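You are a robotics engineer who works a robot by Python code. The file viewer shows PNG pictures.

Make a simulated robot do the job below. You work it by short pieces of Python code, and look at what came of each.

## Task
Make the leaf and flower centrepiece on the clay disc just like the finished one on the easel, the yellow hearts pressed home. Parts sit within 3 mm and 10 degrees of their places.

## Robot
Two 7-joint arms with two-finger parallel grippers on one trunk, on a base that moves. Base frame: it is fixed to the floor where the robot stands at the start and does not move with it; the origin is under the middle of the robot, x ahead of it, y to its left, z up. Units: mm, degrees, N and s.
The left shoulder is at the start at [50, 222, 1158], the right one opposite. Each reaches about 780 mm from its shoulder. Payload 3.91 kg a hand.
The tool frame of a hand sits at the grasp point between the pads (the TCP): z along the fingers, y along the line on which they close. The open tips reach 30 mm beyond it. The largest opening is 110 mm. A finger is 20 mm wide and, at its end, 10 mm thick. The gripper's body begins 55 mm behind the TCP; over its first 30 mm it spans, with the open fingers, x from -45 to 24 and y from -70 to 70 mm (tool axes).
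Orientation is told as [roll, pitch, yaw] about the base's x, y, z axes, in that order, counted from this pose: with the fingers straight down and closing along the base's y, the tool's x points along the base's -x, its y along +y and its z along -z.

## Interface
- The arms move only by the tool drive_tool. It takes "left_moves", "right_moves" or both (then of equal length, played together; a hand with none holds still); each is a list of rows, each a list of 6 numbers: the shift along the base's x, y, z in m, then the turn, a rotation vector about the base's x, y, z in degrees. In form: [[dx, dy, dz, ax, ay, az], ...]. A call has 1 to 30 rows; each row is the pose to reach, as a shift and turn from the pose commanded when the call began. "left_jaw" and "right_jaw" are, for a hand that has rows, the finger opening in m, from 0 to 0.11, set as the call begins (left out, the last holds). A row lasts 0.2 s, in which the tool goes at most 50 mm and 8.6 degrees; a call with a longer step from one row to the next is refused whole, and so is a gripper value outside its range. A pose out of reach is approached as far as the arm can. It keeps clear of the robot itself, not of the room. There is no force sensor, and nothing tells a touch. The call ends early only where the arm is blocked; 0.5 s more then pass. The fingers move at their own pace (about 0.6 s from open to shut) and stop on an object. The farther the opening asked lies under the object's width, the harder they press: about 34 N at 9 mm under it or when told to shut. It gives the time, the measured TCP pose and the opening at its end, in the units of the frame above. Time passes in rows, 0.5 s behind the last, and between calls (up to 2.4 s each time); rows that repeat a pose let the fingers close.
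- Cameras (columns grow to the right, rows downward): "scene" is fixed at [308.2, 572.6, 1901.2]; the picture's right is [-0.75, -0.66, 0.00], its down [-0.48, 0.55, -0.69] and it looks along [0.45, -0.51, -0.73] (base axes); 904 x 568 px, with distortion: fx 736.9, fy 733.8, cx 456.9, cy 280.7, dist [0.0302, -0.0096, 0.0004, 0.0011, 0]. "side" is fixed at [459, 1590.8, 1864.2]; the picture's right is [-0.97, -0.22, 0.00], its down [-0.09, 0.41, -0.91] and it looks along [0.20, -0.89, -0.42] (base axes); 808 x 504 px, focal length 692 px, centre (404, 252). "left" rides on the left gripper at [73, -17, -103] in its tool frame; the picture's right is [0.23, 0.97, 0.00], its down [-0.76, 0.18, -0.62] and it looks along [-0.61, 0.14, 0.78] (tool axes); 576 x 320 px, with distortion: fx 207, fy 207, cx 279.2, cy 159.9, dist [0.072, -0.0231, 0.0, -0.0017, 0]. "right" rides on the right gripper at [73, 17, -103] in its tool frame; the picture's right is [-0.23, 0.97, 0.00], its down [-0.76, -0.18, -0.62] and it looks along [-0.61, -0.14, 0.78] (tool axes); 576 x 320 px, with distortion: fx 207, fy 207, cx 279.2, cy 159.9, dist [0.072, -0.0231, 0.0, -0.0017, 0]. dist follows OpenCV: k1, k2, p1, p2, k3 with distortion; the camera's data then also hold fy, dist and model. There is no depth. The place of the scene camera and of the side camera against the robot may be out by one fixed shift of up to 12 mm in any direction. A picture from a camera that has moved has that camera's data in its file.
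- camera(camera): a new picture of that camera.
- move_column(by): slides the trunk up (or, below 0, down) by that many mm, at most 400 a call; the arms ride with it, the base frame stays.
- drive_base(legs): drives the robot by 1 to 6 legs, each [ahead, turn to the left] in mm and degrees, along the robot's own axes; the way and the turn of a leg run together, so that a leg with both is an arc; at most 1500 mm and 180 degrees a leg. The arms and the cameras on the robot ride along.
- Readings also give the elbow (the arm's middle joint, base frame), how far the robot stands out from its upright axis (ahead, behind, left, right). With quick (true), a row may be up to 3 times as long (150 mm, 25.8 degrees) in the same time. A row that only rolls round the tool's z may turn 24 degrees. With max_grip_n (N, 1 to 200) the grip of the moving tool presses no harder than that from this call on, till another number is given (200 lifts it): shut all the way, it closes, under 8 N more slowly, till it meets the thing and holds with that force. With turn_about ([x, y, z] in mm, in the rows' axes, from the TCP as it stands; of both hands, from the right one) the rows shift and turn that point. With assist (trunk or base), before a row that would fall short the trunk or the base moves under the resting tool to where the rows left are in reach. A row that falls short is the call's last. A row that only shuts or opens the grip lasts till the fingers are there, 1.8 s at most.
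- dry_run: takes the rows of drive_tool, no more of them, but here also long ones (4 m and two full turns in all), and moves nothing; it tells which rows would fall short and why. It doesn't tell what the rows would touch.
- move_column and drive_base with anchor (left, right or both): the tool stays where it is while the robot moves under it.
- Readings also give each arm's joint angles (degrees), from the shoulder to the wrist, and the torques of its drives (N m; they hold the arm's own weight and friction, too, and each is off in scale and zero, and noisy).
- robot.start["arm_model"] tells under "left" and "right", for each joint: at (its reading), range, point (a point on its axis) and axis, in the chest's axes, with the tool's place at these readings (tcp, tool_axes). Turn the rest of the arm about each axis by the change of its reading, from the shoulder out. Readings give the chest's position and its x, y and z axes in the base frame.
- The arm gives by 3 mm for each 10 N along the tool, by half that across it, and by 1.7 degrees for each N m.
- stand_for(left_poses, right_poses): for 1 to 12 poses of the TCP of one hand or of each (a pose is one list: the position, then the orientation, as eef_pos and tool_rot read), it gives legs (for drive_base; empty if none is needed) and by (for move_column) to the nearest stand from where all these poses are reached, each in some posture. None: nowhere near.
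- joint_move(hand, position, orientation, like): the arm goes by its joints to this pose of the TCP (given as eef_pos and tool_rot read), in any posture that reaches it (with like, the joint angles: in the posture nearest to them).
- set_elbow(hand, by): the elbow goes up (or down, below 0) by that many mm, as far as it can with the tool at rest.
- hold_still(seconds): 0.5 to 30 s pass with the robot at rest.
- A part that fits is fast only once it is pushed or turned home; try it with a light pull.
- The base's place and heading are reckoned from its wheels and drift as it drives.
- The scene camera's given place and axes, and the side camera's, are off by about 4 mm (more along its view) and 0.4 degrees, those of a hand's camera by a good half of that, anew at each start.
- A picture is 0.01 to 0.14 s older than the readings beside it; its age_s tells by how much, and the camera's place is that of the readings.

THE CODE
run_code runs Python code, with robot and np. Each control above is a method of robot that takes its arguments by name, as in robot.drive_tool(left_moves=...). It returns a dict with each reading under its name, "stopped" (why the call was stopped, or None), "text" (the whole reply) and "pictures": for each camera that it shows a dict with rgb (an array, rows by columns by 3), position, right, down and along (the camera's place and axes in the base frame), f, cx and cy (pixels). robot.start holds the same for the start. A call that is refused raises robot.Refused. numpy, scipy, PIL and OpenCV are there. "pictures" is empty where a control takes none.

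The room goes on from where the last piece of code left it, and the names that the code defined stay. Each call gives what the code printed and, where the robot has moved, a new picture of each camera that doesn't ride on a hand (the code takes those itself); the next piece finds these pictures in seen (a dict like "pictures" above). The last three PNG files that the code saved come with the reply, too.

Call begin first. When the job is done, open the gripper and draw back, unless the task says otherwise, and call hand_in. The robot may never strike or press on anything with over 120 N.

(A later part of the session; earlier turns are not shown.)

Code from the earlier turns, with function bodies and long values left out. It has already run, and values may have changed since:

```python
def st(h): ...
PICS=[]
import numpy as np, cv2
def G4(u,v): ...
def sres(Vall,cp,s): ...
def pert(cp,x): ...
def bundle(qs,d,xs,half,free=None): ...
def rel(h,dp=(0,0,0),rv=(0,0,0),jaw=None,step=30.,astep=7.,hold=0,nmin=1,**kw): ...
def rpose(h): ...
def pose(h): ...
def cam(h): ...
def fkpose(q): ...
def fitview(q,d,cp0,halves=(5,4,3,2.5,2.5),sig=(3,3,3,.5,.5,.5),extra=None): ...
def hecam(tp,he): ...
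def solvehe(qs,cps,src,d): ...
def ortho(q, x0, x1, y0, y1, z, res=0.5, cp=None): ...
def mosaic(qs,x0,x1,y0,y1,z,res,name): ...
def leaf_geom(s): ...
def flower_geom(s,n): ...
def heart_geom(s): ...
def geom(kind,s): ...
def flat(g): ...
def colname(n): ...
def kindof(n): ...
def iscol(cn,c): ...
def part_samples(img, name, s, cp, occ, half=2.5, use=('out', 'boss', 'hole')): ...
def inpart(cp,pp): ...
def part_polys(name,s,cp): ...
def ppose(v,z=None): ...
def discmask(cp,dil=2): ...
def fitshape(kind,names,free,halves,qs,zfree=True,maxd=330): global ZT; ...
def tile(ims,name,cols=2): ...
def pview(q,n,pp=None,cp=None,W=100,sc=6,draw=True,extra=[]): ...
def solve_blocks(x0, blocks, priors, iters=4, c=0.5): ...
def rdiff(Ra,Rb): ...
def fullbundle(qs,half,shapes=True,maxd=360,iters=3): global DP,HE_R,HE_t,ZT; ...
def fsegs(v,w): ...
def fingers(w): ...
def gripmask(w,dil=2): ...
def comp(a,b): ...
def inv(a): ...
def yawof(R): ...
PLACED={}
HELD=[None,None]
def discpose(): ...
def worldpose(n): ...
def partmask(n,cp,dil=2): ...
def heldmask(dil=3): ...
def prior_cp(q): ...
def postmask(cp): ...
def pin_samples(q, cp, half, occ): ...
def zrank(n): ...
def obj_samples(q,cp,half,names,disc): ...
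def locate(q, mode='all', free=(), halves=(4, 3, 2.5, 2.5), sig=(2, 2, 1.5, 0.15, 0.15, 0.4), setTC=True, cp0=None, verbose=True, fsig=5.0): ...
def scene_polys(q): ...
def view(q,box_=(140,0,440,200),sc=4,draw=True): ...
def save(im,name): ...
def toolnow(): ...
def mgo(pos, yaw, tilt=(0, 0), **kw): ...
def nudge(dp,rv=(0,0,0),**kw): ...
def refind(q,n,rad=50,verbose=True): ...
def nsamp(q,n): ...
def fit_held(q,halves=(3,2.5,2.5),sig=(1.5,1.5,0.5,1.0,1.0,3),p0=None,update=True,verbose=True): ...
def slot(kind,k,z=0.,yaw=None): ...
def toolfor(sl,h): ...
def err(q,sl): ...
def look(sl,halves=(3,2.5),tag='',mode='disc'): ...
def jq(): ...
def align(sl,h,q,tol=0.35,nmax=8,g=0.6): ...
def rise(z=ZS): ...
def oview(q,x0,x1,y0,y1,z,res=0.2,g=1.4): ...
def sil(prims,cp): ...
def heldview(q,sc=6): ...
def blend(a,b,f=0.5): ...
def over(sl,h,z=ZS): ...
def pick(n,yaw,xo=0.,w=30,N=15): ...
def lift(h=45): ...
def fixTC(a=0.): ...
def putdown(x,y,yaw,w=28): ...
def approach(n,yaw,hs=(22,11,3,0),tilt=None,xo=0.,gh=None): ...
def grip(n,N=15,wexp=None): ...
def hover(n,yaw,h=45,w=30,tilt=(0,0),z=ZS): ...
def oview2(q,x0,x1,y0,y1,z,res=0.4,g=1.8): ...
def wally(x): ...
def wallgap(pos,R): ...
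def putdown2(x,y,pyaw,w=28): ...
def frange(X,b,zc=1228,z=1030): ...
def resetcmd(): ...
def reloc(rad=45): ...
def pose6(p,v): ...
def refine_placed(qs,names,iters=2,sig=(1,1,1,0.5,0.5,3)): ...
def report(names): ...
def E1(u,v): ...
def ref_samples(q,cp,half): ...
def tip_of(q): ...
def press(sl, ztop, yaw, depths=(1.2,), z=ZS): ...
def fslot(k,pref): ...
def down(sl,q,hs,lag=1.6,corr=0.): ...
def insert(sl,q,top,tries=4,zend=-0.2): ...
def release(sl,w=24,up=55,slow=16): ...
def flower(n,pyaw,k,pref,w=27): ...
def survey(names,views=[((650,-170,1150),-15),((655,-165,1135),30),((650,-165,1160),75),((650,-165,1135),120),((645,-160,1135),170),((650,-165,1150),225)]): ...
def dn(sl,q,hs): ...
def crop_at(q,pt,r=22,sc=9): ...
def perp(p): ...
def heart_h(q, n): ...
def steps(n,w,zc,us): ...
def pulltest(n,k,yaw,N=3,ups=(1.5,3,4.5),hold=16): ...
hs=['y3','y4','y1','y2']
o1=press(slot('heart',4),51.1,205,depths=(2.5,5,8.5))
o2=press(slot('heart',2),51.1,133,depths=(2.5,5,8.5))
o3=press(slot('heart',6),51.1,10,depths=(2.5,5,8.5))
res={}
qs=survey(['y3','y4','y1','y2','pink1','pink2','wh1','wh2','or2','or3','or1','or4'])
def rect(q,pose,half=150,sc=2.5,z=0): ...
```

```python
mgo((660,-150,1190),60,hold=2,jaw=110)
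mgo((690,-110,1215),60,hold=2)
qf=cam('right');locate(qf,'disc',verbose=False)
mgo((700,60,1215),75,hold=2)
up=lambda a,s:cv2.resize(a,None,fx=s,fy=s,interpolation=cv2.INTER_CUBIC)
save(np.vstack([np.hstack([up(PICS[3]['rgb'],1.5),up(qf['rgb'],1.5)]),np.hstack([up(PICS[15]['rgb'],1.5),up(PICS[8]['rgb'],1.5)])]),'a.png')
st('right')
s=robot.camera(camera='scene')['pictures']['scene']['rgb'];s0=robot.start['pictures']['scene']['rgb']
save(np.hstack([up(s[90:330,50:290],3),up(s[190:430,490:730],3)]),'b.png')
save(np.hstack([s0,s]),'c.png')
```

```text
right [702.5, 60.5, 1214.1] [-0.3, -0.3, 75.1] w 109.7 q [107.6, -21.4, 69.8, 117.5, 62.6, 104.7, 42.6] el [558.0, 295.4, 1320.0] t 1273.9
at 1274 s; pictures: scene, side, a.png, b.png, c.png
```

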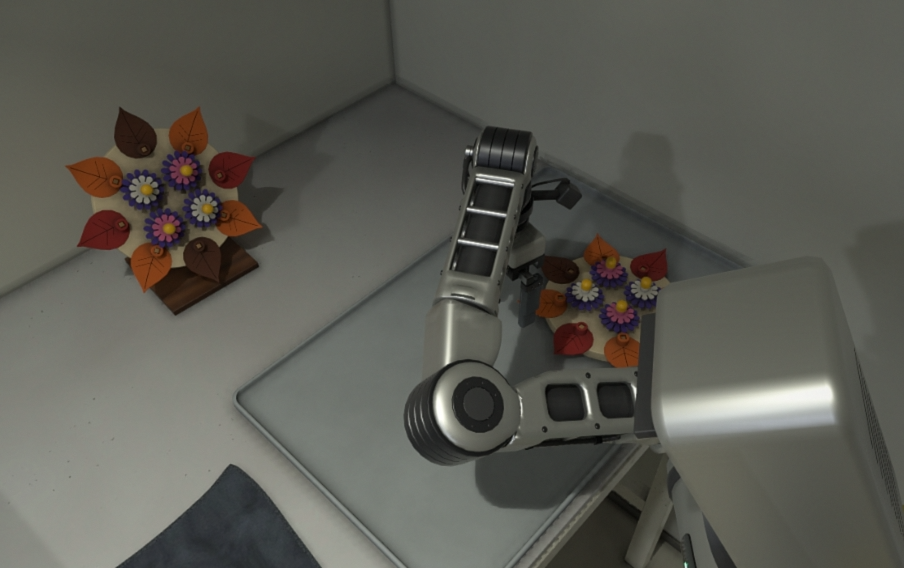

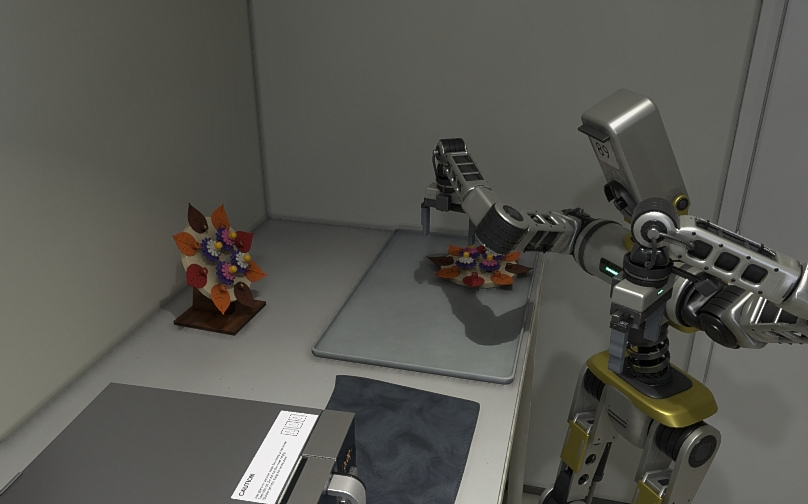

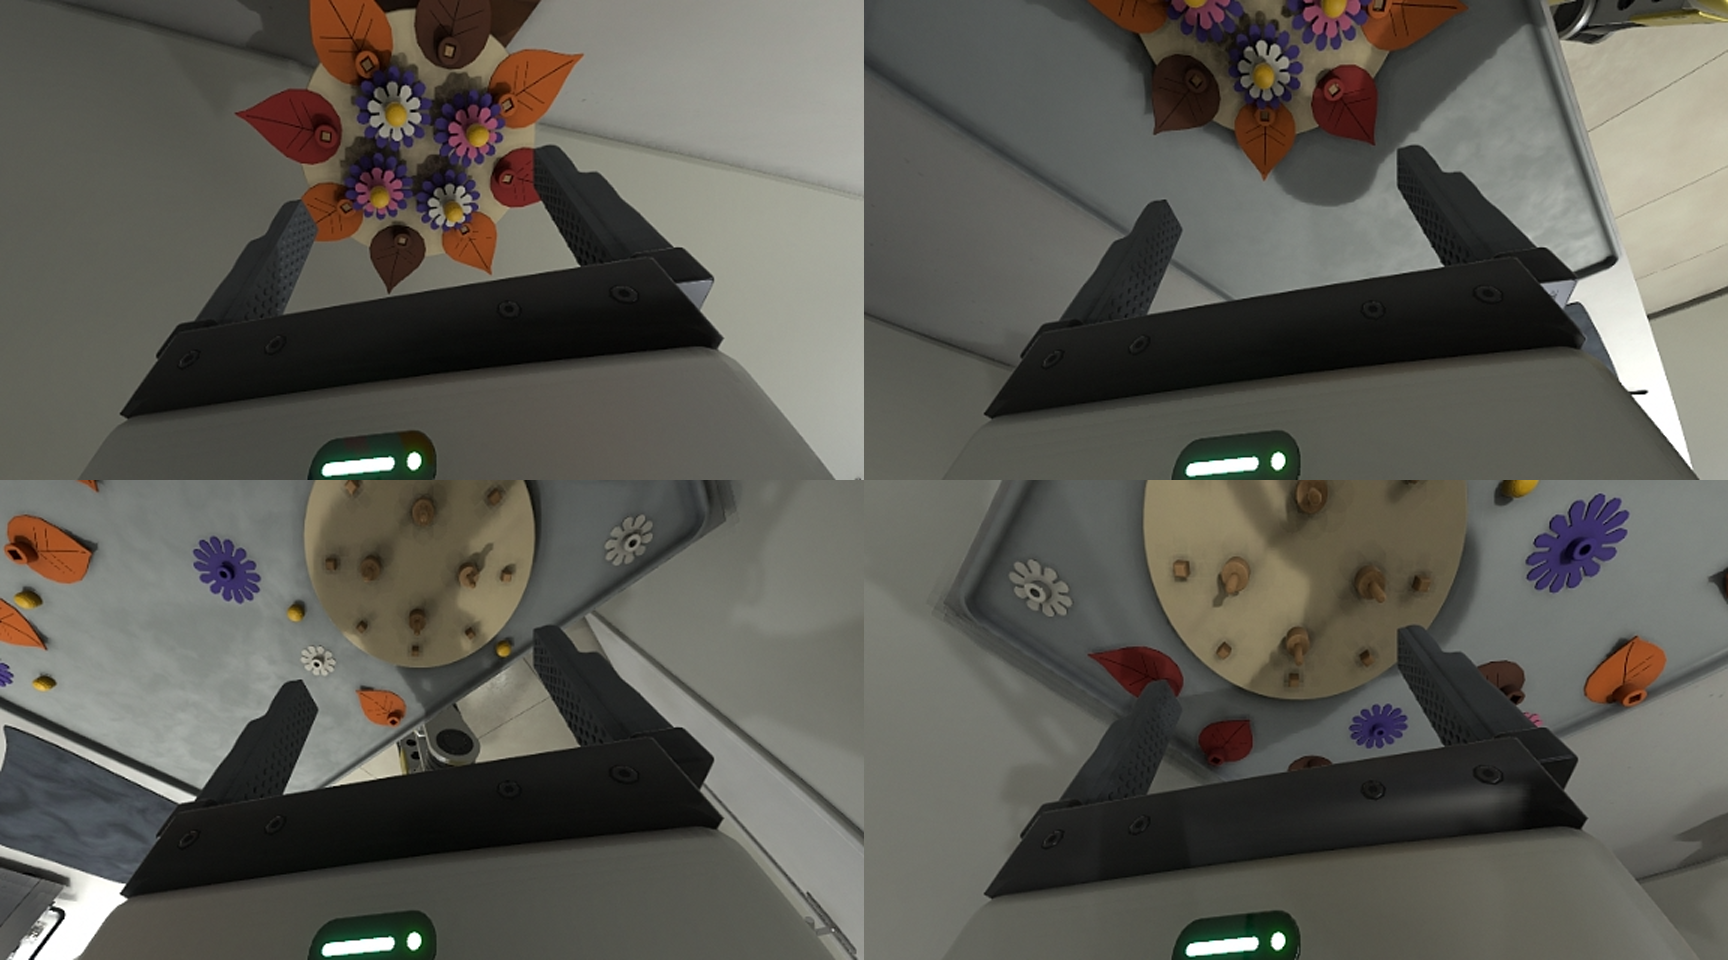

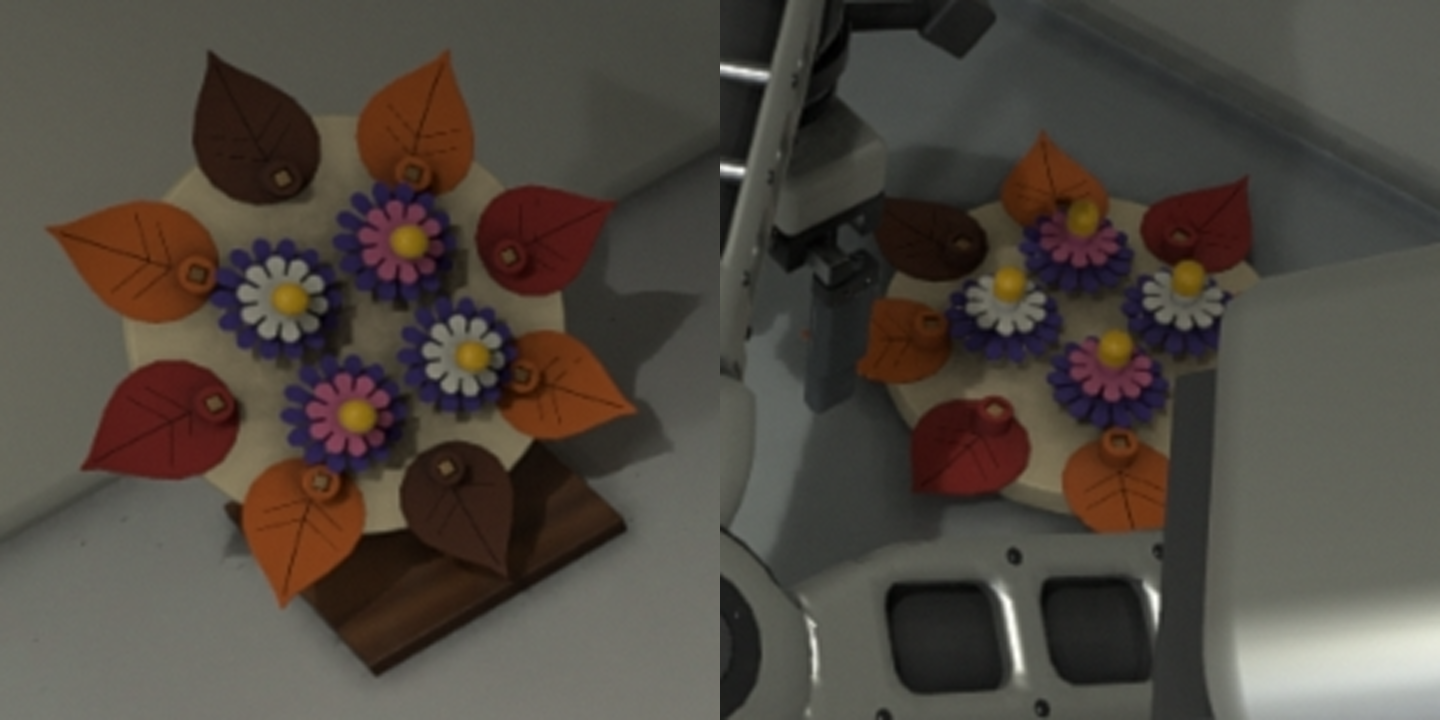

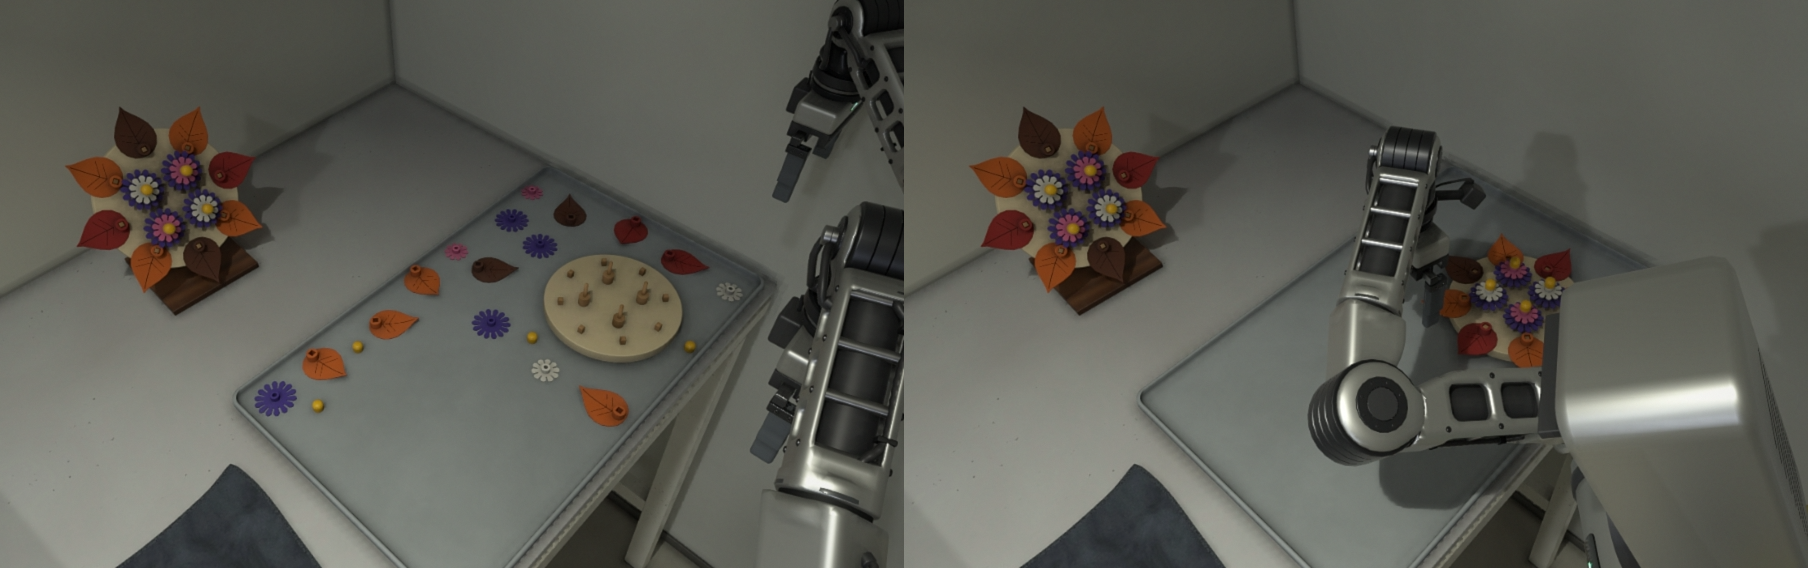

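Request:
hand_in()

```text
Handed in.
```

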